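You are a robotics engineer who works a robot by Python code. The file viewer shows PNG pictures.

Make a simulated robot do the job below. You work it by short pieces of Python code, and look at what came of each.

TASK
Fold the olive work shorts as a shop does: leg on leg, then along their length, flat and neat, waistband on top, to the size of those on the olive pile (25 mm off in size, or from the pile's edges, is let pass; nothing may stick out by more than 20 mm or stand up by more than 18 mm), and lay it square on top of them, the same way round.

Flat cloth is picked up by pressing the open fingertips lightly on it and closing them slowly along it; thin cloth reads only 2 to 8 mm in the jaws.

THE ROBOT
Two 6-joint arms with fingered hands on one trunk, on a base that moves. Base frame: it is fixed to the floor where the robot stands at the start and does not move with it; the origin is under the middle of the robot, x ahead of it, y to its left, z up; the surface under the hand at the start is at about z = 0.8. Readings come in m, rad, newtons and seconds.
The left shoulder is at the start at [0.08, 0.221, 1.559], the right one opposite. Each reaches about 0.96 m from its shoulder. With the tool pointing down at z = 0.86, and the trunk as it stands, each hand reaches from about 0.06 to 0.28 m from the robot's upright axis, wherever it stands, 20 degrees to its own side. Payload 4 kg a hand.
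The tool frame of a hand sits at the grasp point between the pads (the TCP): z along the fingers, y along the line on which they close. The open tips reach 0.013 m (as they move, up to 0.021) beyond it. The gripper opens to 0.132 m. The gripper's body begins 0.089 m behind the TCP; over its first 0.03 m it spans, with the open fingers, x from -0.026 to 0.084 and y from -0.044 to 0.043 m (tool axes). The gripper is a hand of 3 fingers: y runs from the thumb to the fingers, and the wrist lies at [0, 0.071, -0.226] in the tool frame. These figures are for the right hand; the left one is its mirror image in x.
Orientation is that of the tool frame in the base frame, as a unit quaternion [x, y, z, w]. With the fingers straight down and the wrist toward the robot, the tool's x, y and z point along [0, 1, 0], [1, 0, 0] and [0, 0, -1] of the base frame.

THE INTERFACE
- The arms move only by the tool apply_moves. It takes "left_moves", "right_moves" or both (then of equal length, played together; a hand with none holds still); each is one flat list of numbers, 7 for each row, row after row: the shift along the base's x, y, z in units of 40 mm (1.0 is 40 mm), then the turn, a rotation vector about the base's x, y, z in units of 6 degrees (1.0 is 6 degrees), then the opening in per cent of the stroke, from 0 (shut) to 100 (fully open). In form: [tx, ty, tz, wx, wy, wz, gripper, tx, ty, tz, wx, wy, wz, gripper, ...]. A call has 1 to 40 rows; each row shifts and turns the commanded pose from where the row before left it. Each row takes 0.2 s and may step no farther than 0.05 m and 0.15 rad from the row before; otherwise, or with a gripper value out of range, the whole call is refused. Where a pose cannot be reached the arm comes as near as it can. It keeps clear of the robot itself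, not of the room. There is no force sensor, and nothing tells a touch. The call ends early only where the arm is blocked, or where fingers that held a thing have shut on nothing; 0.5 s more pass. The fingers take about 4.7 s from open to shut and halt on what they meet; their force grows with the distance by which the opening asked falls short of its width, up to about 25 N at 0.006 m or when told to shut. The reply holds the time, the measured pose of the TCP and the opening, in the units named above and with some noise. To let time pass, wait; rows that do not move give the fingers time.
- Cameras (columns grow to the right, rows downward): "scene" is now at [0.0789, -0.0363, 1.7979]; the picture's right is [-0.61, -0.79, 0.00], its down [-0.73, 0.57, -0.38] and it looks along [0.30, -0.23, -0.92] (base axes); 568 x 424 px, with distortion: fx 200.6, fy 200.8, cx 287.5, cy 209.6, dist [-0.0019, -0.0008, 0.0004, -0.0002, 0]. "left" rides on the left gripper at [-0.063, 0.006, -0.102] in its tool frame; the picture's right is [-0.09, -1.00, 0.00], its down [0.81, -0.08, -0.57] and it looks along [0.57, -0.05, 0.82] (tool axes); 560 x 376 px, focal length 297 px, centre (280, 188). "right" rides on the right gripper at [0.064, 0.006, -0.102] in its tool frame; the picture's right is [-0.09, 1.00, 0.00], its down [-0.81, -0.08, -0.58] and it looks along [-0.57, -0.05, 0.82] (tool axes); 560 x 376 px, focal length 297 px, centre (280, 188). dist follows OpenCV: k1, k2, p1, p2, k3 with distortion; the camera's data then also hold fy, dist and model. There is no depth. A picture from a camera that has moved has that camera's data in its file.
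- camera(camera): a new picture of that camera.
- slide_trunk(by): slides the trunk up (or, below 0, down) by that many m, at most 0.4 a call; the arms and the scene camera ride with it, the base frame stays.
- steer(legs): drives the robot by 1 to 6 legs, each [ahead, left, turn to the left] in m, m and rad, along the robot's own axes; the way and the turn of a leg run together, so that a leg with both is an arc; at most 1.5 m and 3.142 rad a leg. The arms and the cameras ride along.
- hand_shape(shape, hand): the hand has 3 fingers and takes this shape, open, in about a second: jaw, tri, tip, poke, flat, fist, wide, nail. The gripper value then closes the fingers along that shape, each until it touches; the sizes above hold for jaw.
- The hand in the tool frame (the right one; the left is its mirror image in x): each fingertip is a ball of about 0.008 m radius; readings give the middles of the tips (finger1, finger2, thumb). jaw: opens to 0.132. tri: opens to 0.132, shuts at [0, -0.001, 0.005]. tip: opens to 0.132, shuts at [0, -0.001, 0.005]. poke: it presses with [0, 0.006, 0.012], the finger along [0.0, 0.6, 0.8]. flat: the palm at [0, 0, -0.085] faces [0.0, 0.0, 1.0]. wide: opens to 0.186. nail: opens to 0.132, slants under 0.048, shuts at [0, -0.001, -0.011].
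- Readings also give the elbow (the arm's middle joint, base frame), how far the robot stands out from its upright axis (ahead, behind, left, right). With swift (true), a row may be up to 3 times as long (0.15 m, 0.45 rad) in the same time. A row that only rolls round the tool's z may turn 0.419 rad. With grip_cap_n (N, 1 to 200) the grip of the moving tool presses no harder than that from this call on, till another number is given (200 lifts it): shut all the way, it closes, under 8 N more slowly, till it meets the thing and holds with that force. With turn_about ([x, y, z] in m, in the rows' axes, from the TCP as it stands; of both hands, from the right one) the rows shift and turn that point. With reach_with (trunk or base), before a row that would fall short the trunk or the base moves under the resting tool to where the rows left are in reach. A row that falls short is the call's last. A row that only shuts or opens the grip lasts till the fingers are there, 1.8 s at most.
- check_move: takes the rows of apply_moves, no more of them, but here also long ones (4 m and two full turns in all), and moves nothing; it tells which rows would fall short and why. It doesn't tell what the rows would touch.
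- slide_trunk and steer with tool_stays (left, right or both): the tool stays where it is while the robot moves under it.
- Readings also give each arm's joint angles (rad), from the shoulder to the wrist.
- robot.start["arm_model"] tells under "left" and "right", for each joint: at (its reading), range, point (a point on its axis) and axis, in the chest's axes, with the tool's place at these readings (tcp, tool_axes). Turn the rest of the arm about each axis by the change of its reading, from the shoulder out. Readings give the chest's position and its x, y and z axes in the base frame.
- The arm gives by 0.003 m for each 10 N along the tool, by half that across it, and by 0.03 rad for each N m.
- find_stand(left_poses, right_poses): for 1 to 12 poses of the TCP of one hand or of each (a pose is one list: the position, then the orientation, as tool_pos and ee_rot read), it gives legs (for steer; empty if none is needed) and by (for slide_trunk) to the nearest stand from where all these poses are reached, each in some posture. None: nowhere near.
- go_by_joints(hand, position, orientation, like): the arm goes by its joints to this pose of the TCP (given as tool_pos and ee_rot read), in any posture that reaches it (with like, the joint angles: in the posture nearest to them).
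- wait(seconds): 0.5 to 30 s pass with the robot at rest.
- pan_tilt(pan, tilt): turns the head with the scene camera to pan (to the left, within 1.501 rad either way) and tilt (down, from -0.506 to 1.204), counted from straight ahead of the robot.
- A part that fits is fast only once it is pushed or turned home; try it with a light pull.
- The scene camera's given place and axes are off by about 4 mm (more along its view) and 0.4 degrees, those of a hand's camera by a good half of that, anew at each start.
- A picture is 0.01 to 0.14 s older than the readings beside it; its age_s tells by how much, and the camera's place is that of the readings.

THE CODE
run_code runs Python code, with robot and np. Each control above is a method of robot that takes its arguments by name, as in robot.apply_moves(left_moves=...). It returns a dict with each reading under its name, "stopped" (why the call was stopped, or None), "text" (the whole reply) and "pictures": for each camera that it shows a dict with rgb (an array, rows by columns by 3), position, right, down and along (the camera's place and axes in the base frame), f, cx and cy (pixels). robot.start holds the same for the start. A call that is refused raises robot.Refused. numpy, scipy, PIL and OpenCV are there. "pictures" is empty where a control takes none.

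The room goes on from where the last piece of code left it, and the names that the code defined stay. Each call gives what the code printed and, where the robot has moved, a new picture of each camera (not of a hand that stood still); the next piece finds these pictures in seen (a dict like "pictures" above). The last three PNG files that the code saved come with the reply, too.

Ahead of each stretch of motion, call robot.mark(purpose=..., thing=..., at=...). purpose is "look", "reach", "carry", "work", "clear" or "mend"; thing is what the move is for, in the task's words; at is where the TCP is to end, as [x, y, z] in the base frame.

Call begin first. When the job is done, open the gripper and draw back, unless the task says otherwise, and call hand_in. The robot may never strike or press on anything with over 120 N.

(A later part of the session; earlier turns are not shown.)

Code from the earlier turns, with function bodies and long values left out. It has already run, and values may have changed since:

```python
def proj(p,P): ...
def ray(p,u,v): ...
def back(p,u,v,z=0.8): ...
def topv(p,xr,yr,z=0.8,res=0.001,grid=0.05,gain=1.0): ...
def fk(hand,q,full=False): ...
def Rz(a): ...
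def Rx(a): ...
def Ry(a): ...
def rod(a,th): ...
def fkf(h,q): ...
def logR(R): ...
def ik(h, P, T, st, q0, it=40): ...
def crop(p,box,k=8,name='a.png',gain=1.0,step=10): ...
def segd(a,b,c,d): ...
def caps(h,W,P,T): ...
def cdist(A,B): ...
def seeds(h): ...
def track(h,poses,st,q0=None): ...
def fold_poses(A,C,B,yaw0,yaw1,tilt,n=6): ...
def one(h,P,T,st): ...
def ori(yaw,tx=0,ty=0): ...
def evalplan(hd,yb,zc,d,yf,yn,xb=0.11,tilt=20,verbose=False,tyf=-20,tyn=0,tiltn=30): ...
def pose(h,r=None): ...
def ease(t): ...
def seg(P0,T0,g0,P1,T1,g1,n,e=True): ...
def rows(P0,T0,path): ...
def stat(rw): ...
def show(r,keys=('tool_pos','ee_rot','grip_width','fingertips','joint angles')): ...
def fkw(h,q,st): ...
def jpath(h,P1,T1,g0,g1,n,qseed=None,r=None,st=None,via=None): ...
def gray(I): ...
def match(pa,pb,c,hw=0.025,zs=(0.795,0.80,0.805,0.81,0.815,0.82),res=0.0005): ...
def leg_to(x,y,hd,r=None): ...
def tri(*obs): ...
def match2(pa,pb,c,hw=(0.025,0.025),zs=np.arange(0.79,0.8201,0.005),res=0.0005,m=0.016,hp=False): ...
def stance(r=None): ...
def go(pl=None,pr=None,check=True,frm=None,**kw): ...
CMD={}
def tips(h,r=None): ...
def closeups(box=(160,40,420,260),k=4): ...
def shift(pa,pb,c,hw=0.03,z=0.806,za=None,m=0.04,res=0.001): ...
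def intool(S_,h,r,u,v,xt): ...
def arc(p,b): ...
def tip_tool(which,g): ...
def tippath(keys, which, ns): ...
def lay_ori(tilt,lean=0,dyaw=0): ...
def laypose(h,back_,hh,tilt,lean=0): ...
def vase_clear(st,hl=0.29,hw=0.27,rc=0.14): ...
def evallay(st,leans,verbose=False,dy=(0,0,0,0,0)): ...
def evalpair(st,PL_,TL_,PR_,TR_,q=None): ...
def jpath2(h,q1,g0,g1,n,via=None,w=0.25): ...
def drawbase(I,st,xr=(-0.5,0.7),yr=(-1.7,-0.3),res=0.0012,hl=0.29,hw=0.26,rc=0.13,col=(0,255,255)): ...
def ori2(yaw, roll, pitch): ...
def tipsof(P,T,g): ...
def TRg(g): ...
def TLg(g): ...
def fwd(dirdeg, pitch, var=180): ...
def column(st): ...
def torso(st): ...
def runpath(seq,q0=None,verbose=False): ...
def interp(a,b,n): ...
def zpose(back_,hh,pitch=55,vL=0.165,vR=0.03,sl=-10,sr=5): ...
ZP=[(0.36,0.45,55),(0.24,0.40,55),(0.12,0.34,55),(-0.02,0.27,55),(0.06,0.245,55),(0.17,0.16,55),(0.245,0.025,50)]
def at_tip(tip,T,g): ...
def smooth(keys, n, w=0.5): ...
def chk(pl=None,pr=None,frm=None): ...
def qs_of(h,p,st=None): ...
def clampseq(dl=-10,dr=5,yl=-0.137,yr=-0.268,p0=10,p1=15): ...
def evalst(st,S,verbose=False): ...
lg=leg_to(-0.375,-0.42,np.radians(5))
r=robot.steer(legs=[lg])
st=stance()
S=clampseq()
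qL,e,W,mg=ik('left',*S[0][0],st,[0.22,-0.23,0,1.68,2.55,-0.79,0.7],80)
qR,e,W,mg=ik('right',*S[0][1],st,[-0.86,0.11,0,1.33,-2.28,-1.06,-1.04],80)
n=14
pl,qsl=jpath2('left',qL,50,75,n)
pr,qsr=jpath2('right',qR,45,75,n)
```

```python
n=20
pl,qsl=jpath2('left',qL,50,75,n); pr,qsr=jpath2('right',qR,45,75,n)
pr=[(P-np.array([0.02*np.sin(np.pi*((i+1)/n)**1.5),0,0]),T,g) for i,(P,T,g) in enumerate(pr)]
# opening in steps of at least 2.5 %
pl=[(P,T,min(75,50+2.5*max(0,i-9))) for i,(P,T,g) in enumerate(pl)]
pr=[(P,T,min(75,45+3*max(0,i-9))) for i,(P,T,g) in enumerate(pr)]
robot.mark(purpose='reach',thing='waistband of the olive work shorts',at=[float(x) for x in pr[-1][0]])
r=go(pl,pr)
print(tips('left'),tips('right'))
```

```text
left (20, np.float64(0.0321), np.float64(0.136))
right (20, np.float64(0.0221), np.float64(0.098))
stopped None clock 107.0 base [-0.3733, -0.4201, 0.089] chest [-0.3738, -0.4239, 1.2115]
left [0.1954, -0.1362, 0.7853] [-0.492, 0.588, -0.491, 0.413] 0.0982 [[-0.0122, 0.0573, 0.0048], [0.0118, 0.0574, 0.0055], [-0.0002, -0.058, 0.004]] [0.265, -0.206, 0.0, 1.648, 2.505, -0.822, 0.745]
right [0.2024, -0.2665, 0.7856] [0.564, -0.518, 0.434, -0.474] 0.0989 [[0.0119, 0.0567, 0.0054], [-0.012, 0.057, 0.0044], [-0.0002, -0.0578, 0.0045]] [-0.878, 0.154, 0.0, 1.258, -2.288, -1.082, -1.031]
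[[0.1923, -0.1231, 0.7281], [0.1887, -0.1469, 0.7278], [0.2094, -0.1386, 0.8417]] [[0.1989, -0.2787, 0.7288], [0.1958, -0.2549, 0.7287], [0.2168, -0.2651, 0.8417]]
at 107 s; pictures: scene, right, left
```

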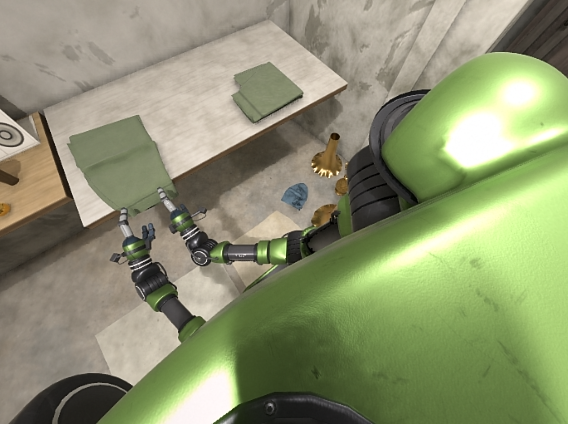

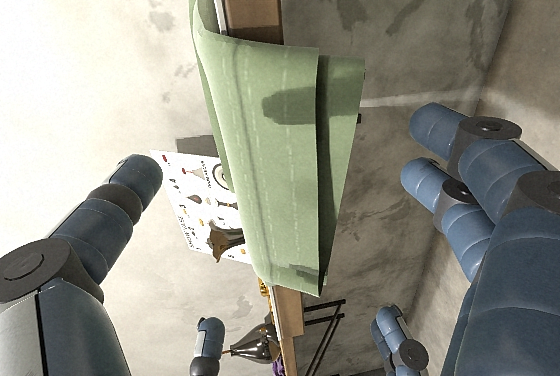

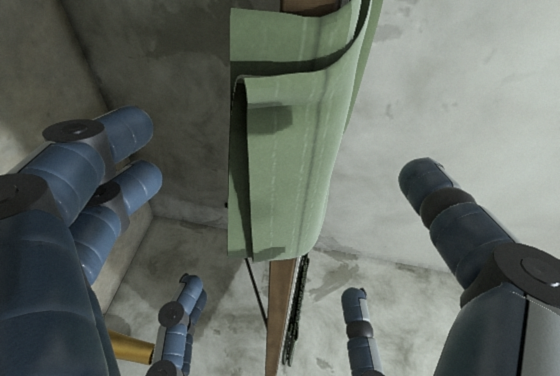

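```python
S26=dict(seen)
crop(S26['left'],(190,0,410,290),4,'/tmp/a.png',1.3,20)
crop(S26['right'],(180,0,400,320),4,'/tmp/b.png',1.0,20)
crop(S26['scene'],(50,100,220,260),6,'/tmp/c.png',1.1,20)
```

```text
at 107 s; pictures: a.png, b.png, c.png
```

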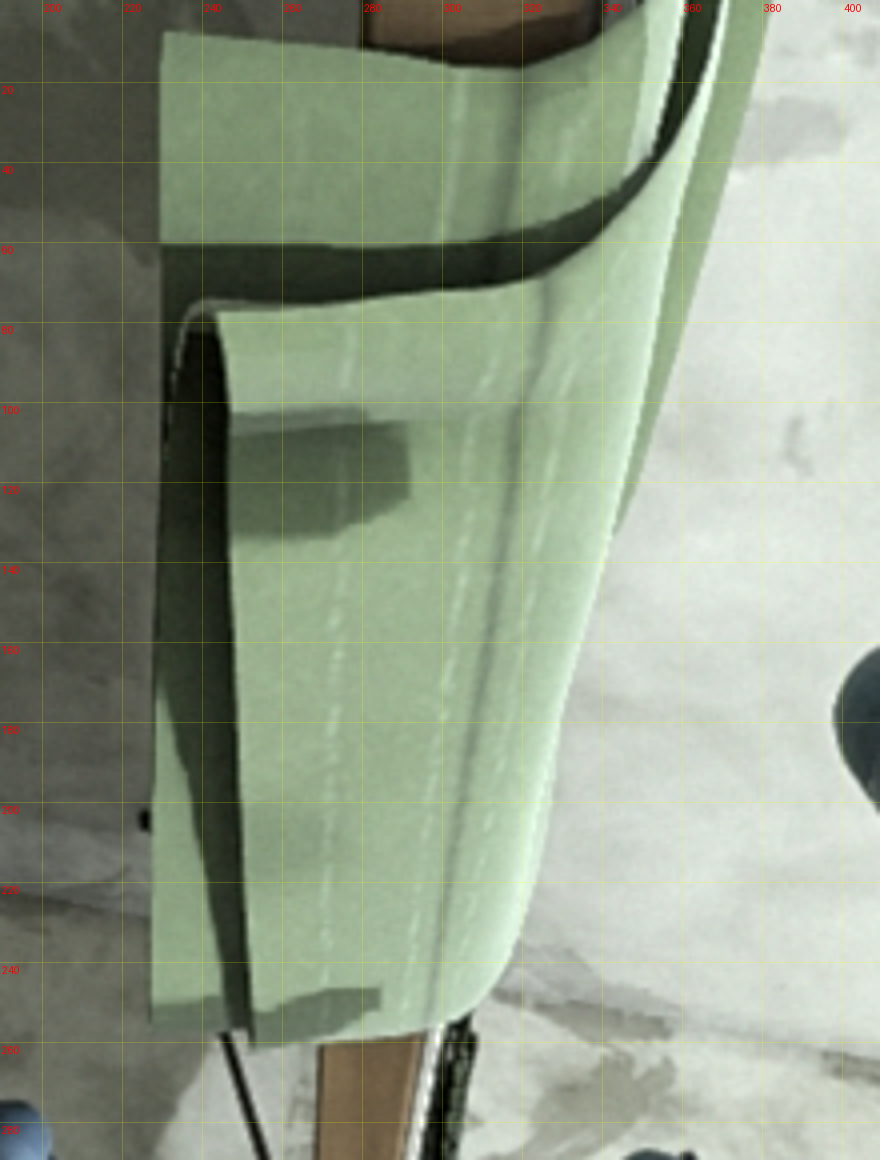

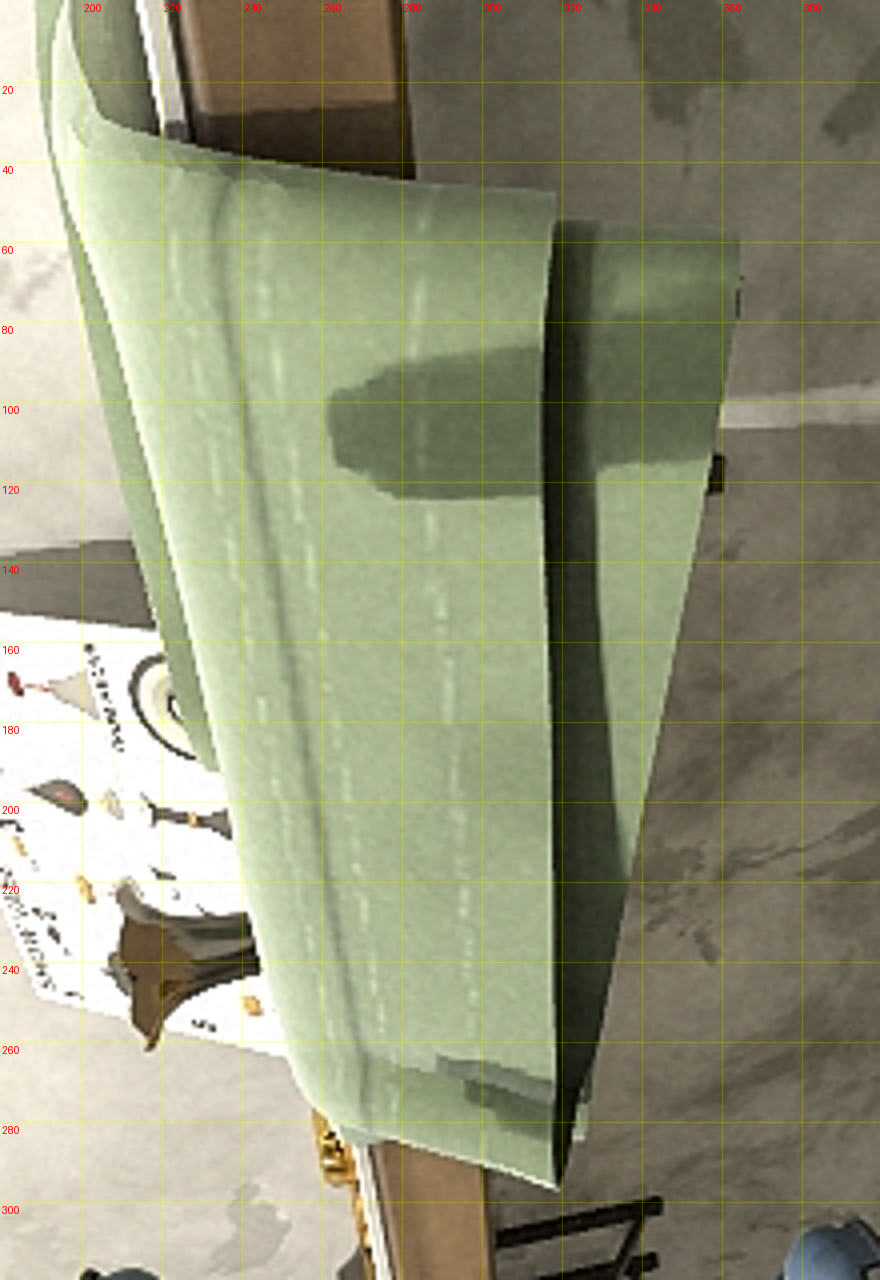

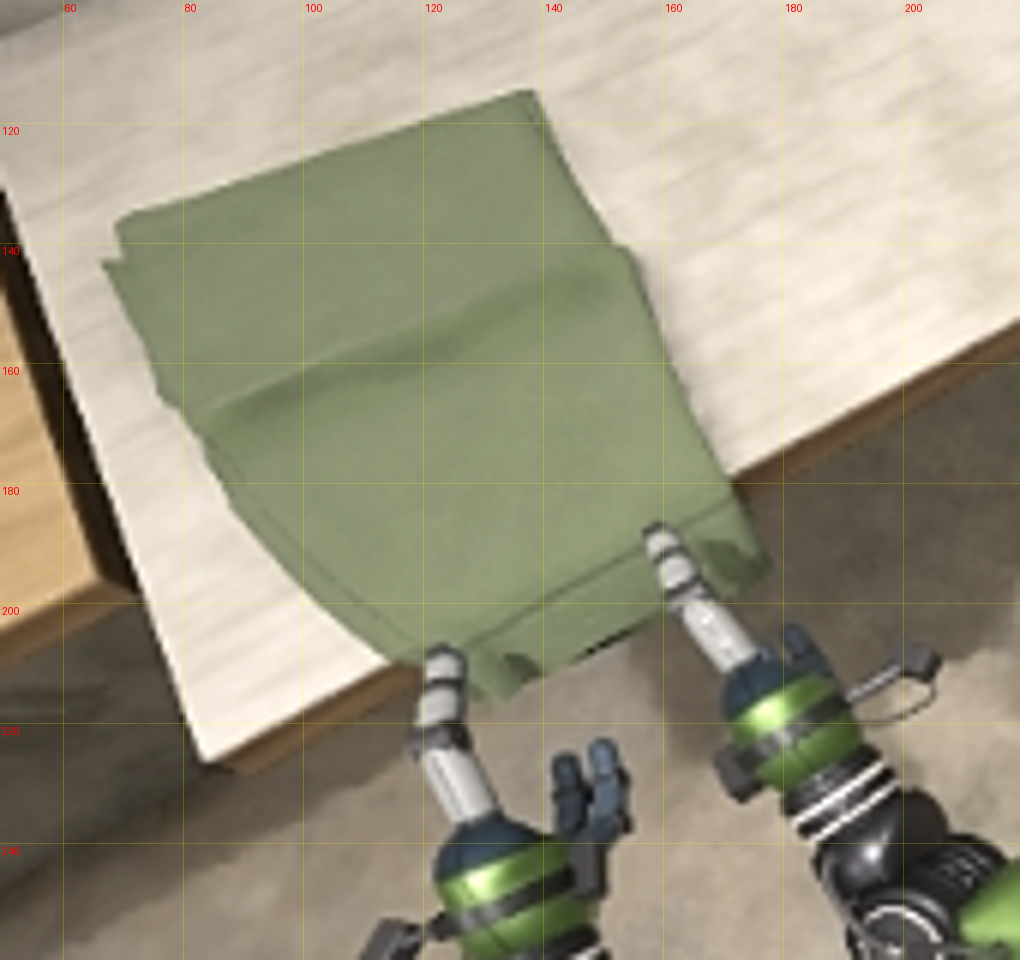

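```python
L_,R_=S26['left'],S26['right']
for n_,a,b in [('top outer',(244,77),(319,297)),('top centre',(252,261),(318,48)),('inner centre',(227,255),(364,60)),('low outer',(230,7),(325,284)),('black',(225,204),(358,118))]:
    print(n_,tri((L_,*a),(R_,*b)))
# table edge lines: planes from each camera
def plane(p,a,b):
    n=np.cross(ray(p,*a),ray(p,*b)); n/=np.linalg.norm(n); return n,n@np.asarray(p['position'])
def atz(pl_,y,z): n,d=pl_; return (d-n[1]*y-n[2]*z)/n[0]
def atx(pl_,y,x): n,d=pl_; return (d-n[1]*y-n[0]*x)/n[2]
pb=plane(R_,(280,0),(303,318)); pt=plane(R_,(222,0),(278,318))
pbl=plane(L_,(279,0),(268,288)); ptl=plane(L_,(340,0),(291,288))
for y in(-0.137,-0.268):
    xe=0.2625+0.055*(0.017-y)
    print(y,xe,'bottom z',atx(pb,y,xe),atx(pbl,y,xe),'top z',atx(pt,y,xe),atx(ptl,y,xe))
print(L_['position'],R_['position'])
```

```text
top outer (array([ 0.2288, -0.1147,  0.761 ]), [[1.2, 0.0], [0.7, 0.0]])
top centre (array([ 0.2479, -0.2984,  0.7573]), [[0.0, -0.0], [0.1, -0.0]])
inner centre (array([ 0.2447, -0.291 ,  0.7353]), [[0.4, -0.1], [0.9, -0.0]])
low outer (array([ 0.2513, -0.0938,  0.7488]), [[1.2, 0.0], [0.6, 0.0]])
black (array([ 0.267 , -0.2487,  0.7274]), [[-1.6, 0.2], [-2.2, -0.1]])
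-0.137 0.27097 bottom z 0.7686818820685378 0.7672389675805336 top z 0.7966501922953014 0.7961681095938838
-0.268 0.278175 bottom z 0.768036614981599 0.7672467790257473 top z 0.7966424378737768 0.796423889437369
[ 0.1058 -0.0561  0.7971] [ 0.1068 -0.3387  0.798 ]
at 107 s; pictures: none, as the robot has not moved
```

```python
TL=fwd(-10,10); TR=fwd(5,10)
def tipnow(h,g): P,T=pose(h); return P+T@tip_tool('f',g)
a=tipnow('left',75); b=tipnow('right',75); print(a,b)
def tipsmooth(keys,n,gs,w=0.4):
    p=smooth([(k,T,0) for k,T in keys],n,w)
    return [(P-T@tip_tool('f',g),T,g) for (P,T,_),g in zip(p,gs)]
n=10; gs=[78,81,84,87,87,87,87,87,87,87]
pl=tipsmooth([(a,TL),((0.225,-0.137,0.723),TL),((0.27,-0.137,0.726),TL),((0.286,-0.137,0.737),TL)],n,gs)
pr=tipsmooth([(b,TR),((0.228,-0.268,0.716),TR),((0.277,-0.268,0.717),TR),((0.294,-0.268,0.730),TR)],n,gs)
for (P,T,g),(Q,U_,g2) in zip(pl,pr): print(np.round(P+T@tip_tool('f',g),3),np.round(P+T@tip_tool('t',g),3),np.round(Q+U_@tip_tool('f',g),3),np.round(Q+U_@tip_tool('t',g),3))
robot.mark(purpose='reach',thing='waistband of the olive work shorts',at=[float(x) for x in pr[-1][0]])
r=go(pl,pr)
print(tips('left'),tips('right'))
```

```text
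[ 0.19020584 -0.1351308   0.72732692] [ 0.19727369 -0.26685517  0.72761211]
[ 0.197 -0.136  0.726] [ 0.217 -0.139  0.845] [ 0.204 -0.267  0.725] [ 0.224 -0.265  0.843]
[ 0.206 -0.136  0.725] [ 0.226 -0.14   0.848] [ 0.212 -0.268  0.721] [ 0.233 -0.266  0.843]
[ 0.216 -0.137  0.724] [ 0.237 -0.14   0.85 ] [ 0.223 -0.268  0.718] [ 0.244 -0.266  0.844]
[ 0.228 -0.137  0.723] [ 0.249 -0.141  0.853] [ 0.235 -0.268  0.714] [ 0.256 -0.266  0.844]
[ 0.24  -0.137  0.722] [ 0.262 -0.141  0.852] [ 0.247 -0.268  0.712] [ 0.269 -0.266  0.842]
[ 0.252 -0.137  0.722] [ 0.274 -0.141  0.852] [ 0.26  -0.268  0.712] [ 0.282 -0.266  0.842]
[ 0.264 -0.137  0.724] [ 0.285 -0.141  0.854] [ 0.272 -0.268  0.715] [ 0.293 -0.266  0.845]
[ 0.273 -0.137  0.728] [ 0.294 -0.141  0.858] [ 0.281 -0.268  0.719] [ 0.303 -0.266  0.849]
[ 0.28  -0.137  0.733] [ 0.302 -0.141  0.863] [ 0.288 -0.268  0.725] [ 0.31  -0.266  0.855]
[ 0.286 -0.137  0.737] [ 0.308 -0.141  0.867] [ 0.294 -0.268  0.73 ] [ 0.316 -0.266  0.86 ]
left (10, np.float64(0.0124), np.float64(0.004))
right (10, np.float64(0.0129), np.float64(0.002))
stopped None clock 109.6 base [-0.3733, -0.4201, 0.089] chest [-0.373, -0.4237, 1.2115]
left [0.2928, -0.1384, 0.8023] [-0.491, 0.586, -0.493, 0.414] 0.1152 [[-0.0114, 0.0644, 0.0056], [0.0115, 0.0647, 0.0054], [-0.0004, -0.0667, 0.0037]] [0.173, 0.03, 0.0, 1.454, 2.574, -0.74, 0.668]
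right [0.3008, -0.267, 0.7951] [0.565, -0.518, 0.433, -0.474] 0.1154 [[0.0119, 0.0647, 0.0052], [-0.0127, 0.0649, 0.0048], [-0.0002, -0.0663, 0.0037]] [-0.71, 0.34, 0.0, 1.028, -2.403, -0.995, -0.862]
[[0.2894, -0.1262, 0.7379], [0.2852, -0.1487, 0.7376], [0.3076, -0.1407, 0.8674]] [[0.2956, -0.2793, 0.7305], [0.293, -0.2548, 0.7304], [0.316, -0.2656, 0.8597]]
at 110 s; pictures: scene, right, left
```

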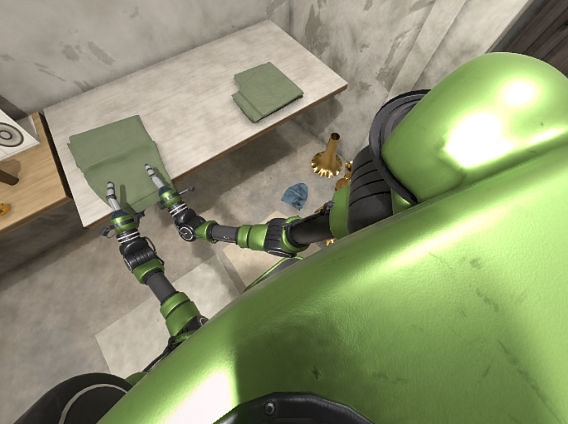

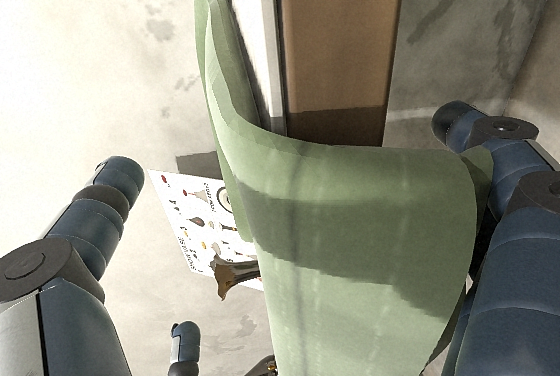

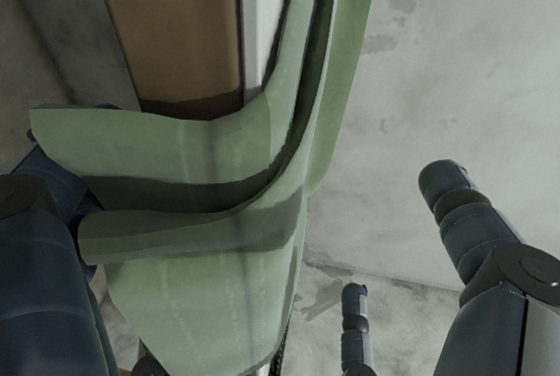

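```python
S27=dict(seen)
crop(S27['left'],(0,60,330,376),3,'/tmp/a.png',1.8,20)
crop(S27['right'],(260,60,560,376),3,'/tmp/b.png',1.3,20)
for h in('left','right'):
    for t in tips(h): print(h,np.round(proj(S27[h],t),1))
print(S27['left']['position'],S27['right']['position'])
```

```text
left [119.3 126.1]
left [129.9 175.9]
left [437.8 178.5]
right [446.5 125.1]
right [434.4 178.9]
right [127.1 179.9]
[ 0.2032 -0.0583  0.8132] [ 0.2053 -0.3394  0.8076]
at 110 s; pictures: a.png, b.png
```

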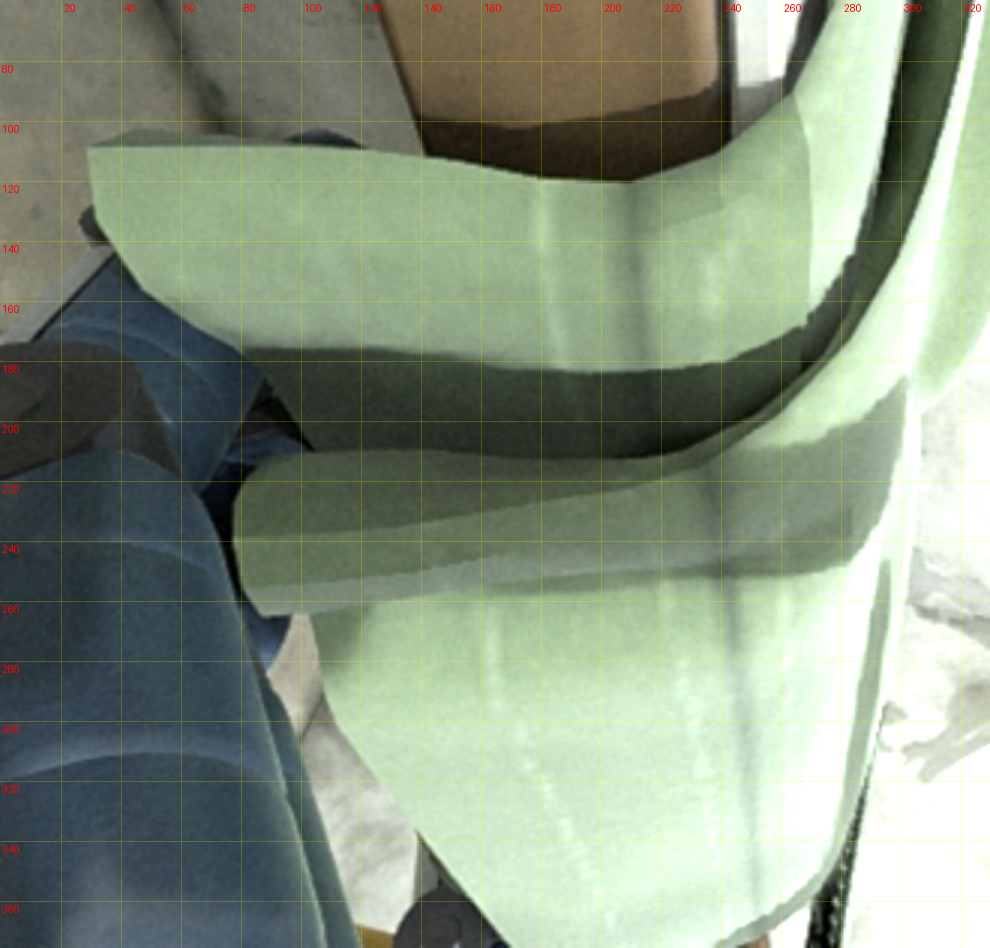

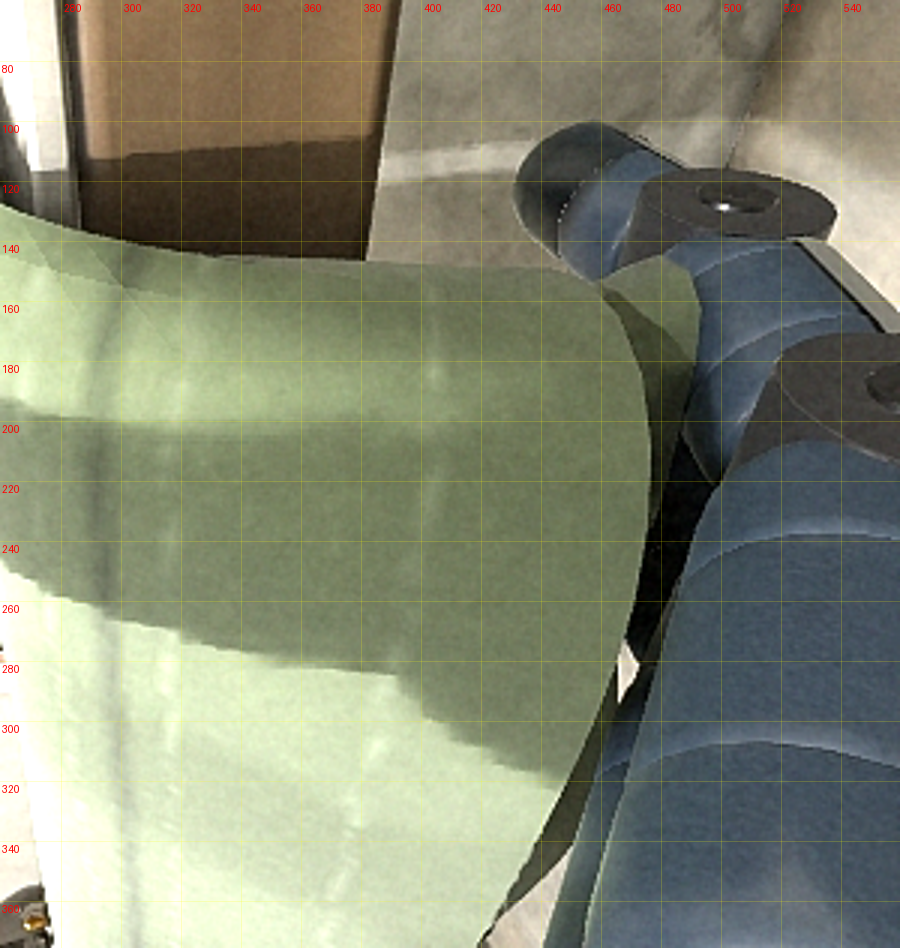

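```python
a=CMD['left'][0]+TL@tip_tool('f',87); b=CMD['right'][0]+TR@tip_tool('f',87); print(a,b)
n=13; gs=list(np.linspace(87,42,n+1)[1:])
xl,xr=0.271,0.278
arc=[(0.007,0.749),(-0.007,0.757),(-0.017,0.770),(-0.025,0.786),(-0.028,0.798)]
pl=tipsmooth([(a,TL)]+[((xl+d-0.001,-0.138,z),TL) for d,z in arc],n,gs)
pr=tipsmooth([(b,TR)]+[((xr+d,-0.268,z),TR) for d,z in arc],n,gs)
for (P,T,g),(Q,U_,g2) in zip(pl,pr): print(np.round(P+T@tip_tool('f',g),3),np.round(P+T@tip_tool('t',g),3),np.round(Q+U_@tip_tool('f',g),3),np.round(Q+U_@tip_tool('t',g),3))
robot.mark(purpose='reach',thing='waistband of the olive work shorts',at=[float(x) for x in pr[-1][0]])
r=go(pl,pr,frm=dict(CMD))
print(tips('left'),tips('right'))
```

```text
[ 0.286 -0.137  0.737] [ 0.294 -0.268  0.73 ]
[ 0.284 -0.137  0.741] [ 0.305 -0.141  0.866] [ 0.293 -0.268  0.735] [ 0.314 -0.266  0.86 ]
[ 0.281 -0.138  0.745] [ 0.301 -0.141  0.866] [ 0.291 -0.268  0.74 ] [ 0.311 -0.266  0.861]
[ 0.277 -0.138  0.749] [ 0.296 -0.141  0.865] [ 0.288 -0.268  0.746] [ 0.308 -0.266  0.862]
[ 0.272 -0.138  0.752] [ 0.29  -0.141  0.864] [ 0.283 -0.268  0.75 ] [ 0.302 -0.266  0.862]
[ 0.265 -0.138  0.755] [ 0.283 -0.141  0.863] [ 0.277 -0.268  0.754] [ 0.295 -0.266  0.861]
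[ 0.26  -0.138  0.76 ] [ 0.277 -0.141  0.863] [ 0.27  -0.268  0.758] [ 0.287 -0.267  0.861]
[ 0.256 -0.138  0.766] [ 0.272 -0.141  0.864] [ 0.265 -0.268  0.763] [ 0.281 -0.267  0.862]
[ 0.252 -0.138  0.772] [ 0.267 -0.141  0.866] [ 0.261 -0.268  0.77 ] [ 0.277 -0.267  0.864]
[ 0.249 -0.138  0.778] [ 0.263 -0.141  0.867] [ 0.257 -0.268  0.776] [ 0.272 -0.267  0.866]
[ 0.246 -0.138  0.784] [ 0.26  -0.14   0.869] [ 0.254 -0.268  0.783] [ 0.268 -0.267  0.868]
[ 0.244 -0.138  0.789] [ 0.257 -0.14   0.87 ] [ 0.252 -0.268  0.788] [ 0.265 -0.267  0.869]
[ 0.243 -0.138  0.794] [ 0.255 -0.14   0.87 ] [ 0.251 -0.268  0.794] [ 0.263 -0.267  0.87 ]
[ 0.242 -0.138  0.798] [ 0.253 -0.14   0.87 ] [ 0.25  -0.268  0.798] [ 0.262 -0.267  0.87 ]
left (13, np.float64(0.0066), np.float64(0.0))
right (13, np.float64(0.0072), np.float64(0.0))
stopped None clock 112.9 base [-0.3733, -0.4201, 0.089] chest [-0.3734, -0.4239, 1.2115]
left [0.2435, -0.138, 0.8342] [-0.492, 0.586, -0.493, 0.415] 0.0554 [[-0.0119, 0.0359, 0.0052], [0.012, 0.0364, 0.0046], [-0.0006, -0.0374, 0.004]] [0.211, -0.108, 0.0, 1.695, 2.468, -0.679, 0.806]
right [0.2514, -0.2668, 0.8346] [0.565, -0.518, 0.433, -0.474] 0.054 [[0.0118, 0.0356, 0.0057], [-0.0116, 0.0357, 0.0057], [0.0005, -0.0358, 0.0052]] [-0.789, 0.209, 0.0, 1.33, -2.271, -0.932, -1.08]
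[[0.2446, -0.1261, 0.798], [0.2398, -0.1495, 0.7975], [0.2537, -0.1392, 0.8704]] [[0.2518, -0.2785, 0.7985], [0.2497, -0.2552, 0.7985], [0.2628, -0.2664, 0.8689]]
at 113 s; pictures: scene, right, left
```

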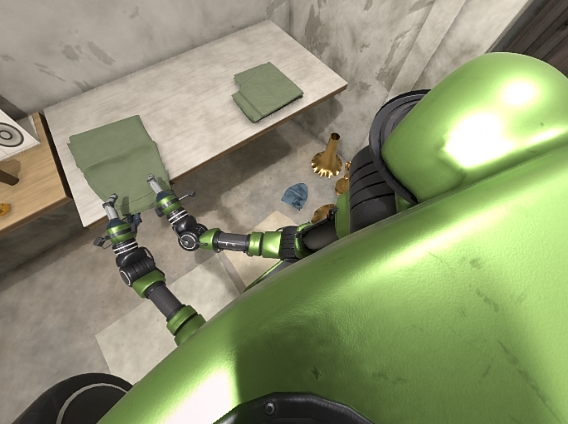

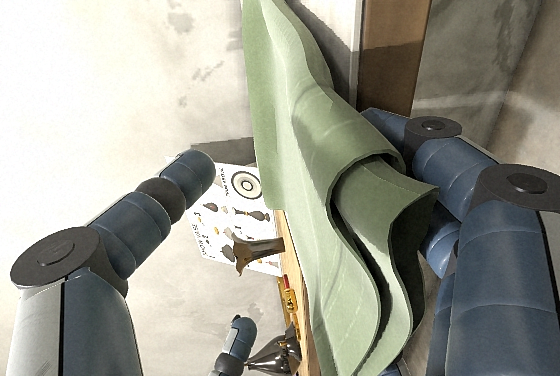

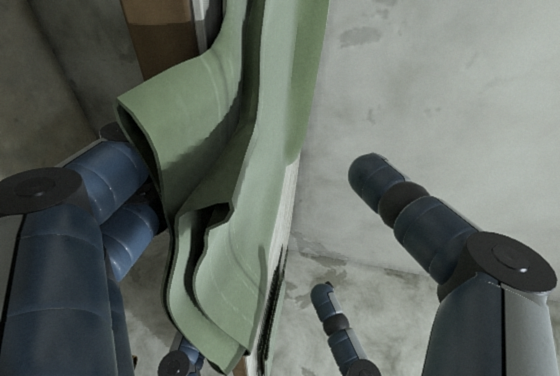

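```python
S28=dict(seen)
crop(S28['left'],(60,20,340,376),3,'/tmp/a.png',1.8,20)
crop(S28['right'],(230,30,510,376),3,'/tmp/b.png',1.3,20)
for h in('left','right'):
    for t in tips(h): print(h,np.round(proj(S28[h],t),1))
print(S28['left']['position'],S28['right']['position'])
crop(S28['scene'],(50,100,220,260),6,'/tmp/c.png',1.1,20)
```

```text
left [193.6 131.4]
left [196.  182.6]
left [370.7 172. ]
right [369.7 130.9]
right [365.6 180.5]
right [197.5 170.5]
[ 0.1538 -0.058   0.8451] [ 0.1559 -0.339   0.8472]
at 113 s; pictures: a.png, b.png, c.png
```

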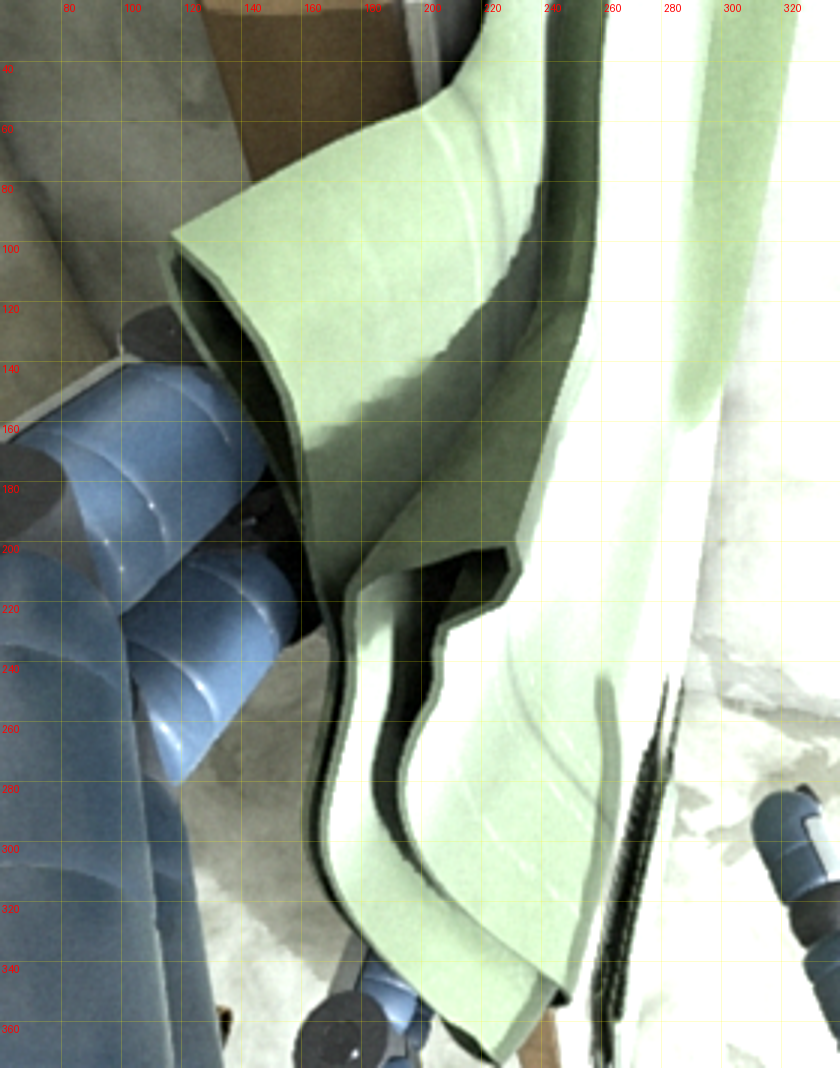

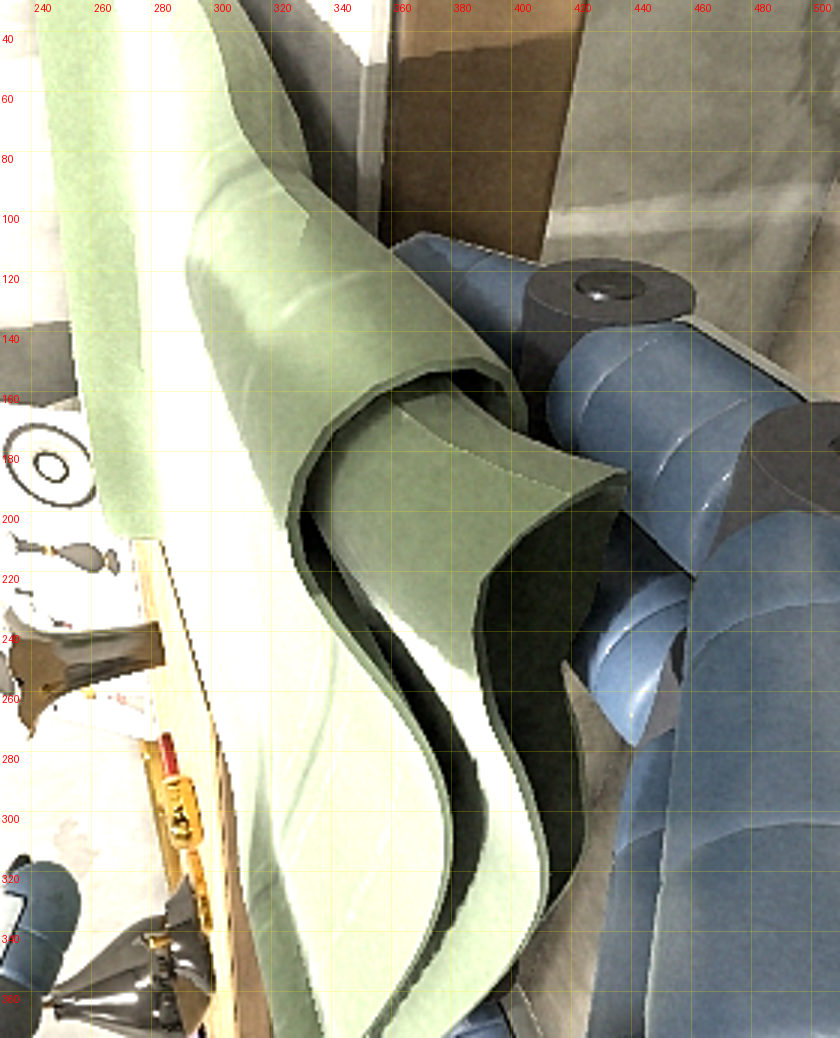

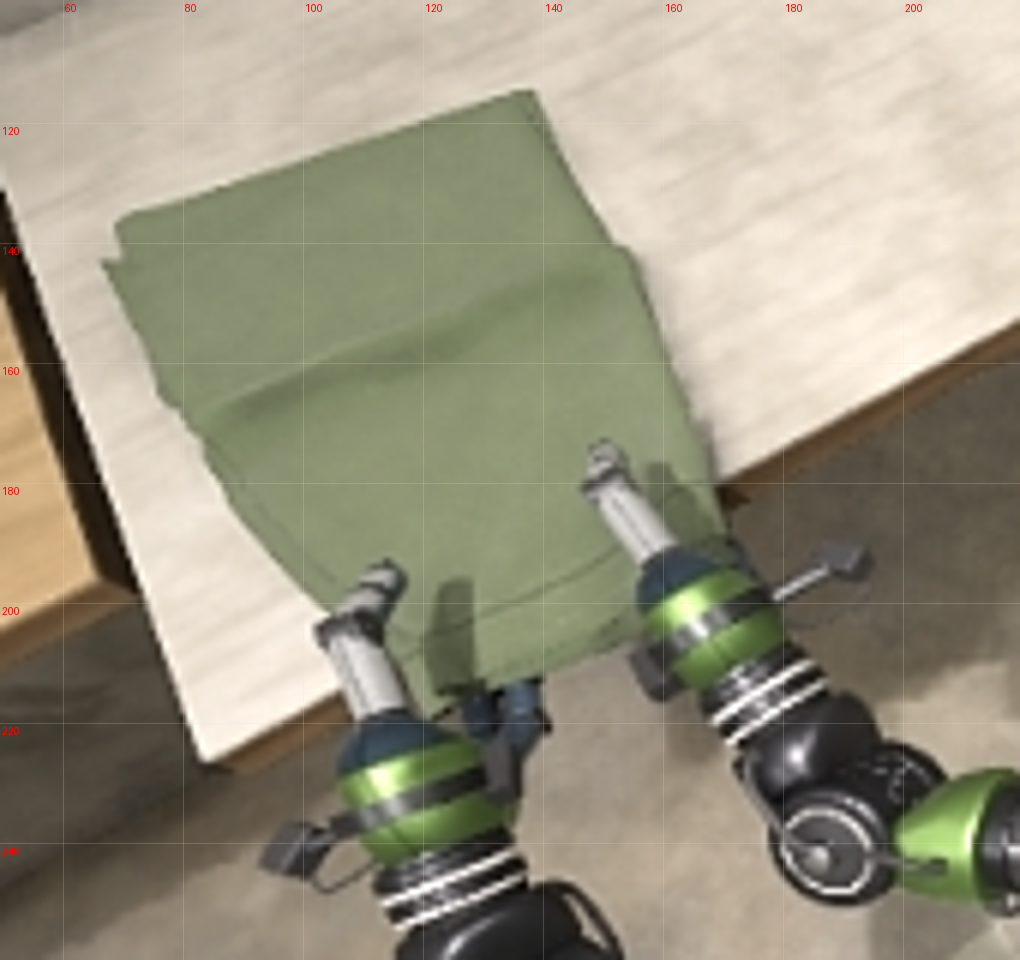

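```python
L_,R_=S28['left'],S28['right']
for n_,a,b in [('top centre',(249,352),(326,207)),('inner centre',(226,372),(438,189))]:
    print(n_,tri((L_,*a),(R_,*b)))
print('top outer',tri((L_,231,205),(S28['scene'],121.5,219)))
for y in(-0.105,-0.115,-0.125):
    d=ray(L_,231,205); o=np.array(L_['position']); print('top outer',np.round(o+d*(y-o[1])/d[1],3))
for y in(-0.09,-0.1):
    d=ray(L_,116,98); o=np.array(L_['position']); print('low outer',np.round(o+d*(y-o[1])/d[1],3))
for y in(-0.125,-0.14):
    for uv in[(165,200),(175,225),(208,230)]:
        d=ray(L_,*uv); o=np.array(L_['position']); print(uv,np.round(o+d*(y-o[1])/d[1],3))
for y in(-0.29,-0.3):
    for uv in[(405,165),(385,153),(335,175)]:
        d=ray(R_,*uv); o=np.array(R_['position']); print(uv,np.round(o+d*(y-o[1])/d[1],3))
```

```text
top centre (array([ 0.2156, -0.2781,  0.8266]), [[1.2, -0.2], [2.9, 0.1]])
inner centre (array([ 0.202 , -0.2934,  0.8096]), [[-4.8, 3.0], [-17.0, -3.8]])
top outer (array([ 0.1967, -0.1126,  0.8258]), [[-12.0, 8.1], [-1.0, -0.6]])
top outer [ 0.193 -0.105  0.83 ]
top outer [ 0.202 -0.115  0.827]
top outer [ 0.21  -0.125  0.824]
low outer [ 0.203 -0.09   0.803]
low outer [ 0.219 -0.1    0.79 ]
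(165, 200) [ 0.208 -0.125  0.804]
(175, 225) [ 0.2   -0.125  0.811]
(208, 230) [ 0.2   -0.125  0.82 ]
(165, 200) [ 0.22  -0.14   0.795]
(175, 225) [ 0.21  -0.14   0.803]
(208, 230) [ 0.21  -0.14   0.815]
(405, 165) [ 0.214 -0.29   0.806]
(385, 153) [ 0.221 -0.29   0.809]
(335, 175) [ 0.215 -0.29   0.825]
(405, 165) [ 0.202 -0.3    0.815]
(385, 153) [ 0.208 -0.3    0.817]
(335, 175) [ 0.203 -0.3    0.83 ]
at 113 s; pictures: none, as the robot has not moved
```

```python
a=CMD['left'][0]+TL@tip_tool('f',42); b=CMD['right'][0]+TR@tip_tool('f',42); print(a,b)
gs=[38.5,35,31.5,28,24.5,21,17.5,14,10.5,7,3.5,0,0]
pl=[(a-TL@tip_tool('f',max(g,3)),TL,g) for g in gs]
pr=[(b-TR@tip_tool('f',max(g,3)),TR,g) for g in gs]
robot.mark(purpose='reach',thing='waistband of the olive work shorts',at=[float(x) for x in pr[-1][0]])
r=go(pl,pr,frm=dict(CMD),grip_cap_n=10)
print(tips('left'),tips('right'))
```

```text
[ 0.242 -0.138  0.798] [ 0.25  -0.268  0.798]
left (13, np.float64(0.0023), np.float64(0.0))
right (13, np.float64(0.0023), np.float64(0.0))
stopped None clock 115.9 base [-0.3733, -0.4201, 0.089] chest [-0.3733, -0.4238, 1.2115]
left [0.2398, -0.1372, 0.809] [-0.491, 0.587, -0.494, 0.414] 0.0067 [[-0.0119, 0.0087, 0.0046], [0.0117, 0.0096, 0.0036], [0.0001, -0.0093, 0.003]] [0.218, -0.108, 0.0, 1.621, 2.515, -0.742, 0.745]
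right [0.2479, -0.2666, 0.8086] [0.565, -0.518, 0.433, -0.474] 0.0118 [[0.0121, 0.0097, 0.0032], [-0.0125, 0.0103, 0.0035], [-0.0001, -0.0096, 0.0015]] [-0.796, 0.216, 0.0, 1.243, -2.311, -0.99, -1.011]
[[0.2449, -0.126, 0.7997], [0.2396, -0.149, 0.7989], [0.2442, -0.1381, 0.8177]] [[0.2504, -0.2785, 0.7985], [0.2484, -0.254, 0.7979], [0.251, -0.2662, 0.8178]]
at 116 s; pictures: scene, right, left
```

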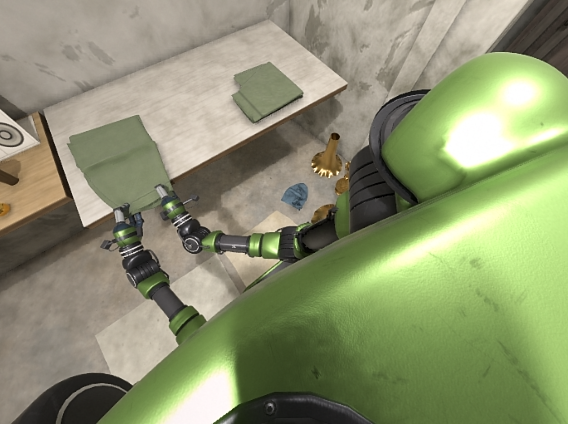

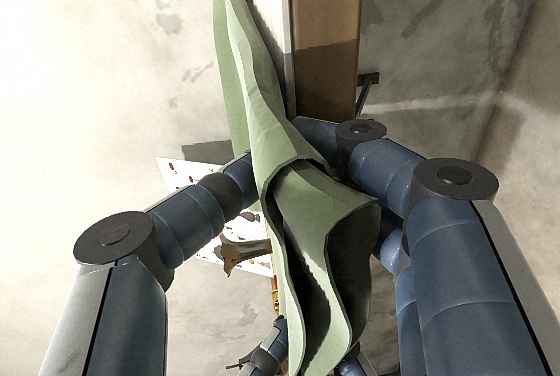

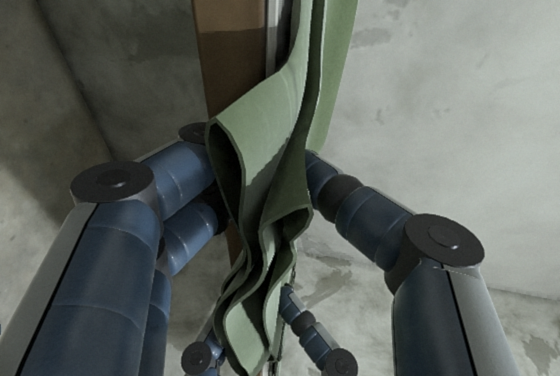

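```python
S29=dict(seen)
st=stance()
def pairpose(c,dirdeg,pitch,w=0.133,sl=-10,sr=5):
    # c: middle between the two TCPs; dirdeg: direction waist->hem
    d=np.radians(dirdeg); v=np.array([-np.sin(d),np.cos(d),0])
    return (np.array(c)+v*w/2,fwd(dirdeg+sl,pitch)),(np.array(c)-v*w/2,fwd(dirdeg+sr,pitch))
PL,PR=CMD['left'][0],CMD['right'][0]; print(PL,PR,np.linalg.norm(PL-PR),np.degrees(np.arctan2(PR[0]-PL[0],PL[1]-PR[1])))
cur=(st,CMD['left'],CMD['right'])
k1=(st,(PL+[0.02,0.001,0.08],fwd(-10,32)),(PR+[0.02,-0.001,0.08],fwd(5,32)))
k2=(st,(PL+[0.07,0.0015,0.19],fwd(-10,55)),(PR+[0.07,-0.0015,0.19],fwd(5,55)))
m,q=runpath(interp(cur,k1,3)+interp(k1,k2,4),verbose=True); print(m)
# ride to D
D=(0.05,-0.29,np.radians(-48),1.52)
def ride(p,s0,s1):
    Rb=Rz(s1[2]-s0[2]); return (Rb@(p[0]-np.array([s0[0],s0[1],s0[3]]))+np.array([s1[0],s1[1],s1[3]]),Rb@p[1])
k3=(D,ride(k2[1],st,D),ride(k2[2],st,D)); print(np.round(k3[1][0],3),np.round(k3[2][0],3))
seq=[];prev=k3
for z in ZP:
    nx=(D,*zpose(*z)); seq+=interp(prev,nx,3); prev=nx
m,q2=runpath(seq,q,verbose=True); print(m); print(vase_clear(D)); print(leg_to(*D[:3]))
```

```text
[ 0.23894295 -0.13746096  0.80918903] [ 0.24690761 -0.26827055  0.80918903] 0.13105183814218216 3.4842881594851542
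0 [ 0.21 -0.1   0.    1.79  2.17 -0.53  1.1 ] [-0.78  0.2   0.    1.44 -2.05 -0.82 -1.28] 0.059
1 [ 0.2  -0.07  0.    1.92  1.6  -0.45  1.67] [-0.76  0.22  0.    1.58 -1.72 -0.74 -1.62] 0.059
2 [ 0.19  0.    0.    2.02  1.03 -0.53  2.25] [-0.74  0.27  0.    1.68 -1.37 -0.76 -1.97] 0.059
3 [ 0.17  0.1   0.    2.06  0.73 -0.68  2.55] [-0.71  0.35  0.    1.72 -1.11 -0.82 -2.23] 0.057
4 [ 0.15  0.22  0.    2.06  0.56 -0.87  2.73] [-0.68  0.44  0.    1.73 -0.92 -0.92 -2.42] 0.055
5 [ 0.14  0.35  0.    2.04  0.46 -1.05  2.83] [-0.65  0.55  0.    1.71 -0.77 -1.04 -2.56] 0.052
6 [ 0.12  0.49  0.    1.99  0.39 -1.22  2.89] [-0.62  0.66  0.    1.66 -0.66 -1.16 -2.66] 0.049
{'mL': 0.11, 'mR': 0.34, 'el': 1.44, 'aa': 0.05, 'tor': 0.06, 'sing': 0.45}
[ 0.691 -0.665  1.308] [ 0.589 -0.751  1.308]
0 [ 0.13  0.38  0.    2.15  0.58 -1.32  2.81] [-0.74  0.52  0.    1.89 -0.91 -1.38 -2.56] 0.044
1 [ 0.13  0.27  0.    2.29  0.75 -1.41  2.74] [-0.88  0.41  0.    2.05 -1.17 -1.59 -2.5 ] 0.044
2 [ 0.12  0.17  0.    2.4   0.91 -1.49  2.69] [-1.03  0.32  0.    2.17 -1.43 -1.8  -2.47] 0.05
3 [ 0.04  0.2   0.    2.29  0.85 -1.4   2.65] [-0.93  0.28  0.    2.17 -1.35 -1.73 -2.44] 0.05
4 [-0.03  0.23  0.    2.18  0.8  -1.31  2.62] [-0.82  0.25  0.    2.15 -1.26 -1.65 -2.41] 0.05
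5 [-0.09  0.27  0.    2.05  0.77 -1.22  2.59] [-0.72  0.23  0.    2.11 -1.19 -1.56 -2.38] 0.05
6 [-0.14  0.32  0.    1.91  0.75 -1.13  2.55] [-0.62  0.22  0.    2.05 -1.13 -1.47 -2.35] 0.05
7 [-0.18  0.37  0.    1.76  0.75 -1.04  2.5 ] [-0.53  0.22  0.    1.98 -1.07 -1.38 -2.32] 0.05
8 [-0.21  0.44  0.    1.59  0.77 -0.94  2.44] [-0.45  0.24  0.    1.9  -1.03 -1.28 -2.29] 0.05
9 [-0.25  0.54  0.    1.36  0.81 -0.83  2.35] [-0.36  0.27  0.    1.78 -1.   -1.17 -2.26] 0.05
10 [-0.28  0.66  0.    1.09  0.91 -0.7   2.21] [-0.27  0.31  0.    1.64 -0.98 -1.05 -2.22] 0.05
11 [-0.31  0.85  0.    0.66  1.16 -0.56  1.9 ] [-0.2   0.38  0.    1.48 -0.99 -0.94 -2.16] 0.05
12 [-0.29  0.73  0.    0.86  1.06 -0.61  2.02] [-0.24  0.33  0.    1.53 -1.01 -0.97 -2.14] 0.05
13 [-0.28  0.63  0.    1.01  1.01 -0.65  2.08] [-0.28  0.28  0.    1.57 -1.04 -1.01 -2.11] 0.05
14 [-0.26  0.55  0.    1.13  0.98 -0.68  2.11] [-0.33  0.23  0.    1.61 -1.07 -1.04 -2.07] 0.05
15 [-0.23  0.44  0.    1.23  1.02 -0.7   2.07] [-0.4   0.17  0.    1.61 -1.14 -1.07 -1.98] 0.05
16 [-0.2   0.34  0.    1.29  1.07 -0.71  2.  ] [-0.48  0.12  0.    1.59 -1.2  -1.11 -1.87] 0.05
17 [-0.17  0.25  0.    1.34  1.14 -0.72  1.92] [-0.56  0.09  0.    1.55 -1.25 -1.17 -1.77] 0.05
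18 [-0.14  0.2   0.    1.26  1.34 -0.7   1.68] [-0.62  0.07  0.    1.42 -1.35 -1.19 -1.58] 0.051
19 [-0.1   0.17  0.    1.14  1.55 -0.71  1.42] [-0.69  0.09  0.    1.25 -1.43 -1.23 -1.39] 0.052
20 [-0.06  0.17  0.    0.98  1.75 -0.77  1.15] [-0.77  0.15  0.    1.02 -1.5  -1.29 -1.19] 0.053
{'mL': 0.17, 'mR': 0.21, 'el': 0.66, 'aa': 0.04, 'tor': 0.03, 'sing': 0.56}
(0.242, 0.387)
[0.35911756300416453, 0.28601328687747746, -0.9267580409572782]
at 116 s; pictures: none, as the robot has not moved
```

```python
n=12
kl=[(PL,TL,0),(PL+[0.008,0.001,0.08],fwd(-10,32),0),(PL+[0.045,0.0015,0.195],fwd(-10,55),0)]
kr=[(PR,TR,0),(PR+[0.004,-0.001,0.08],fwd(5,32),0),(PR+[0.039,-0.0015,0.195],fwd(5,55),0)]
pl=smooth(kl,n); pr=smooth(kr,n)
print([round(float(np.linalg.norm(a[0]-b[0])),4) for a,b in zip(pl,pr)])
robot.mark(purpose='carry',thing='olive work shorts, lifted by the waistband',at=[float(x) for x in pr[-1][0]+[0,0,0.31]])
r=go(pl,pr,frm=dict(CMD))
if r is not None and not r['stopped'] and min(r['left_grip_width'],r['right_grip_width'])>0.002:
    r=robot.slide_trunk(by=0.31); show(r)
```

```text
[0.1313, 0.1316, 0.132, 0.1324, 0.1327, 0.1331, 0.1333, 0.1335, 0.1336, 0.1337, 0.1338, 0.1338]
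left (12, np.float64(0.0213), np.float64(0.089))
right (12, np.float64(0.0211), np.float64(0.089))
stopped None clock 118.9 base [-0.3732, -0.4201, 0.089] chest [-0.3717, -0.4233, 1.2114]
left [0.286, -0.1361, 1.0026] [-0.614, 0.73, -0.231, 0.191] 0.0048 [[-0.012, 0.0102, 0.0047], [0.0128, 0.0091, 0.0051], [0.0003, -0.0085, 0.0021]] [0.136, 0.445, 0.0, 2.086, 0.4, -1.267, 2.913]
right [0.2879, -0.268, 1.0026] [0.703, -0.644, 0.203, -0.224] 0.0089 [[0.012, 0.0102, 0.004], [-0.0125, 0.0095, 0.004], [0.0003, -0.0081, 0.0013]] [-0.67, 0.618, 0.0, 1.754, -0.689, -1.216, -2.663]
stopped None clock 123.2 base [-0.3733, -0.4201, 0.089] chest [-0.3719, -0.4238, 1.5217]
left [0.2856, -0.1365, 1.3117] [-0.614, 0.73, -0.231, 0.191] 0.0046 [[-0.012, 0.0102, 0.0047], [0.0128, 0.0091, 0.0051], [0.0006, -0.0092, 0.0025]] [0.138, 0.44, 0.0, 2.086, 0.4, -1.264, 2.911]
right [0.2879, -0.2688, 1.3119] [0.703, -0.644, 0.203, -0.224] 0.0086 [[0.012, 0.0102, 0.004], [-0.0125, 0.0095, 0.004], [0.0003, -0.0081, 0.0013]] [-0.668, 0.616, 0.0, 1.752, -0.691, -1.215, -2.662]
at 123 s; pictures: scene, right, left
```

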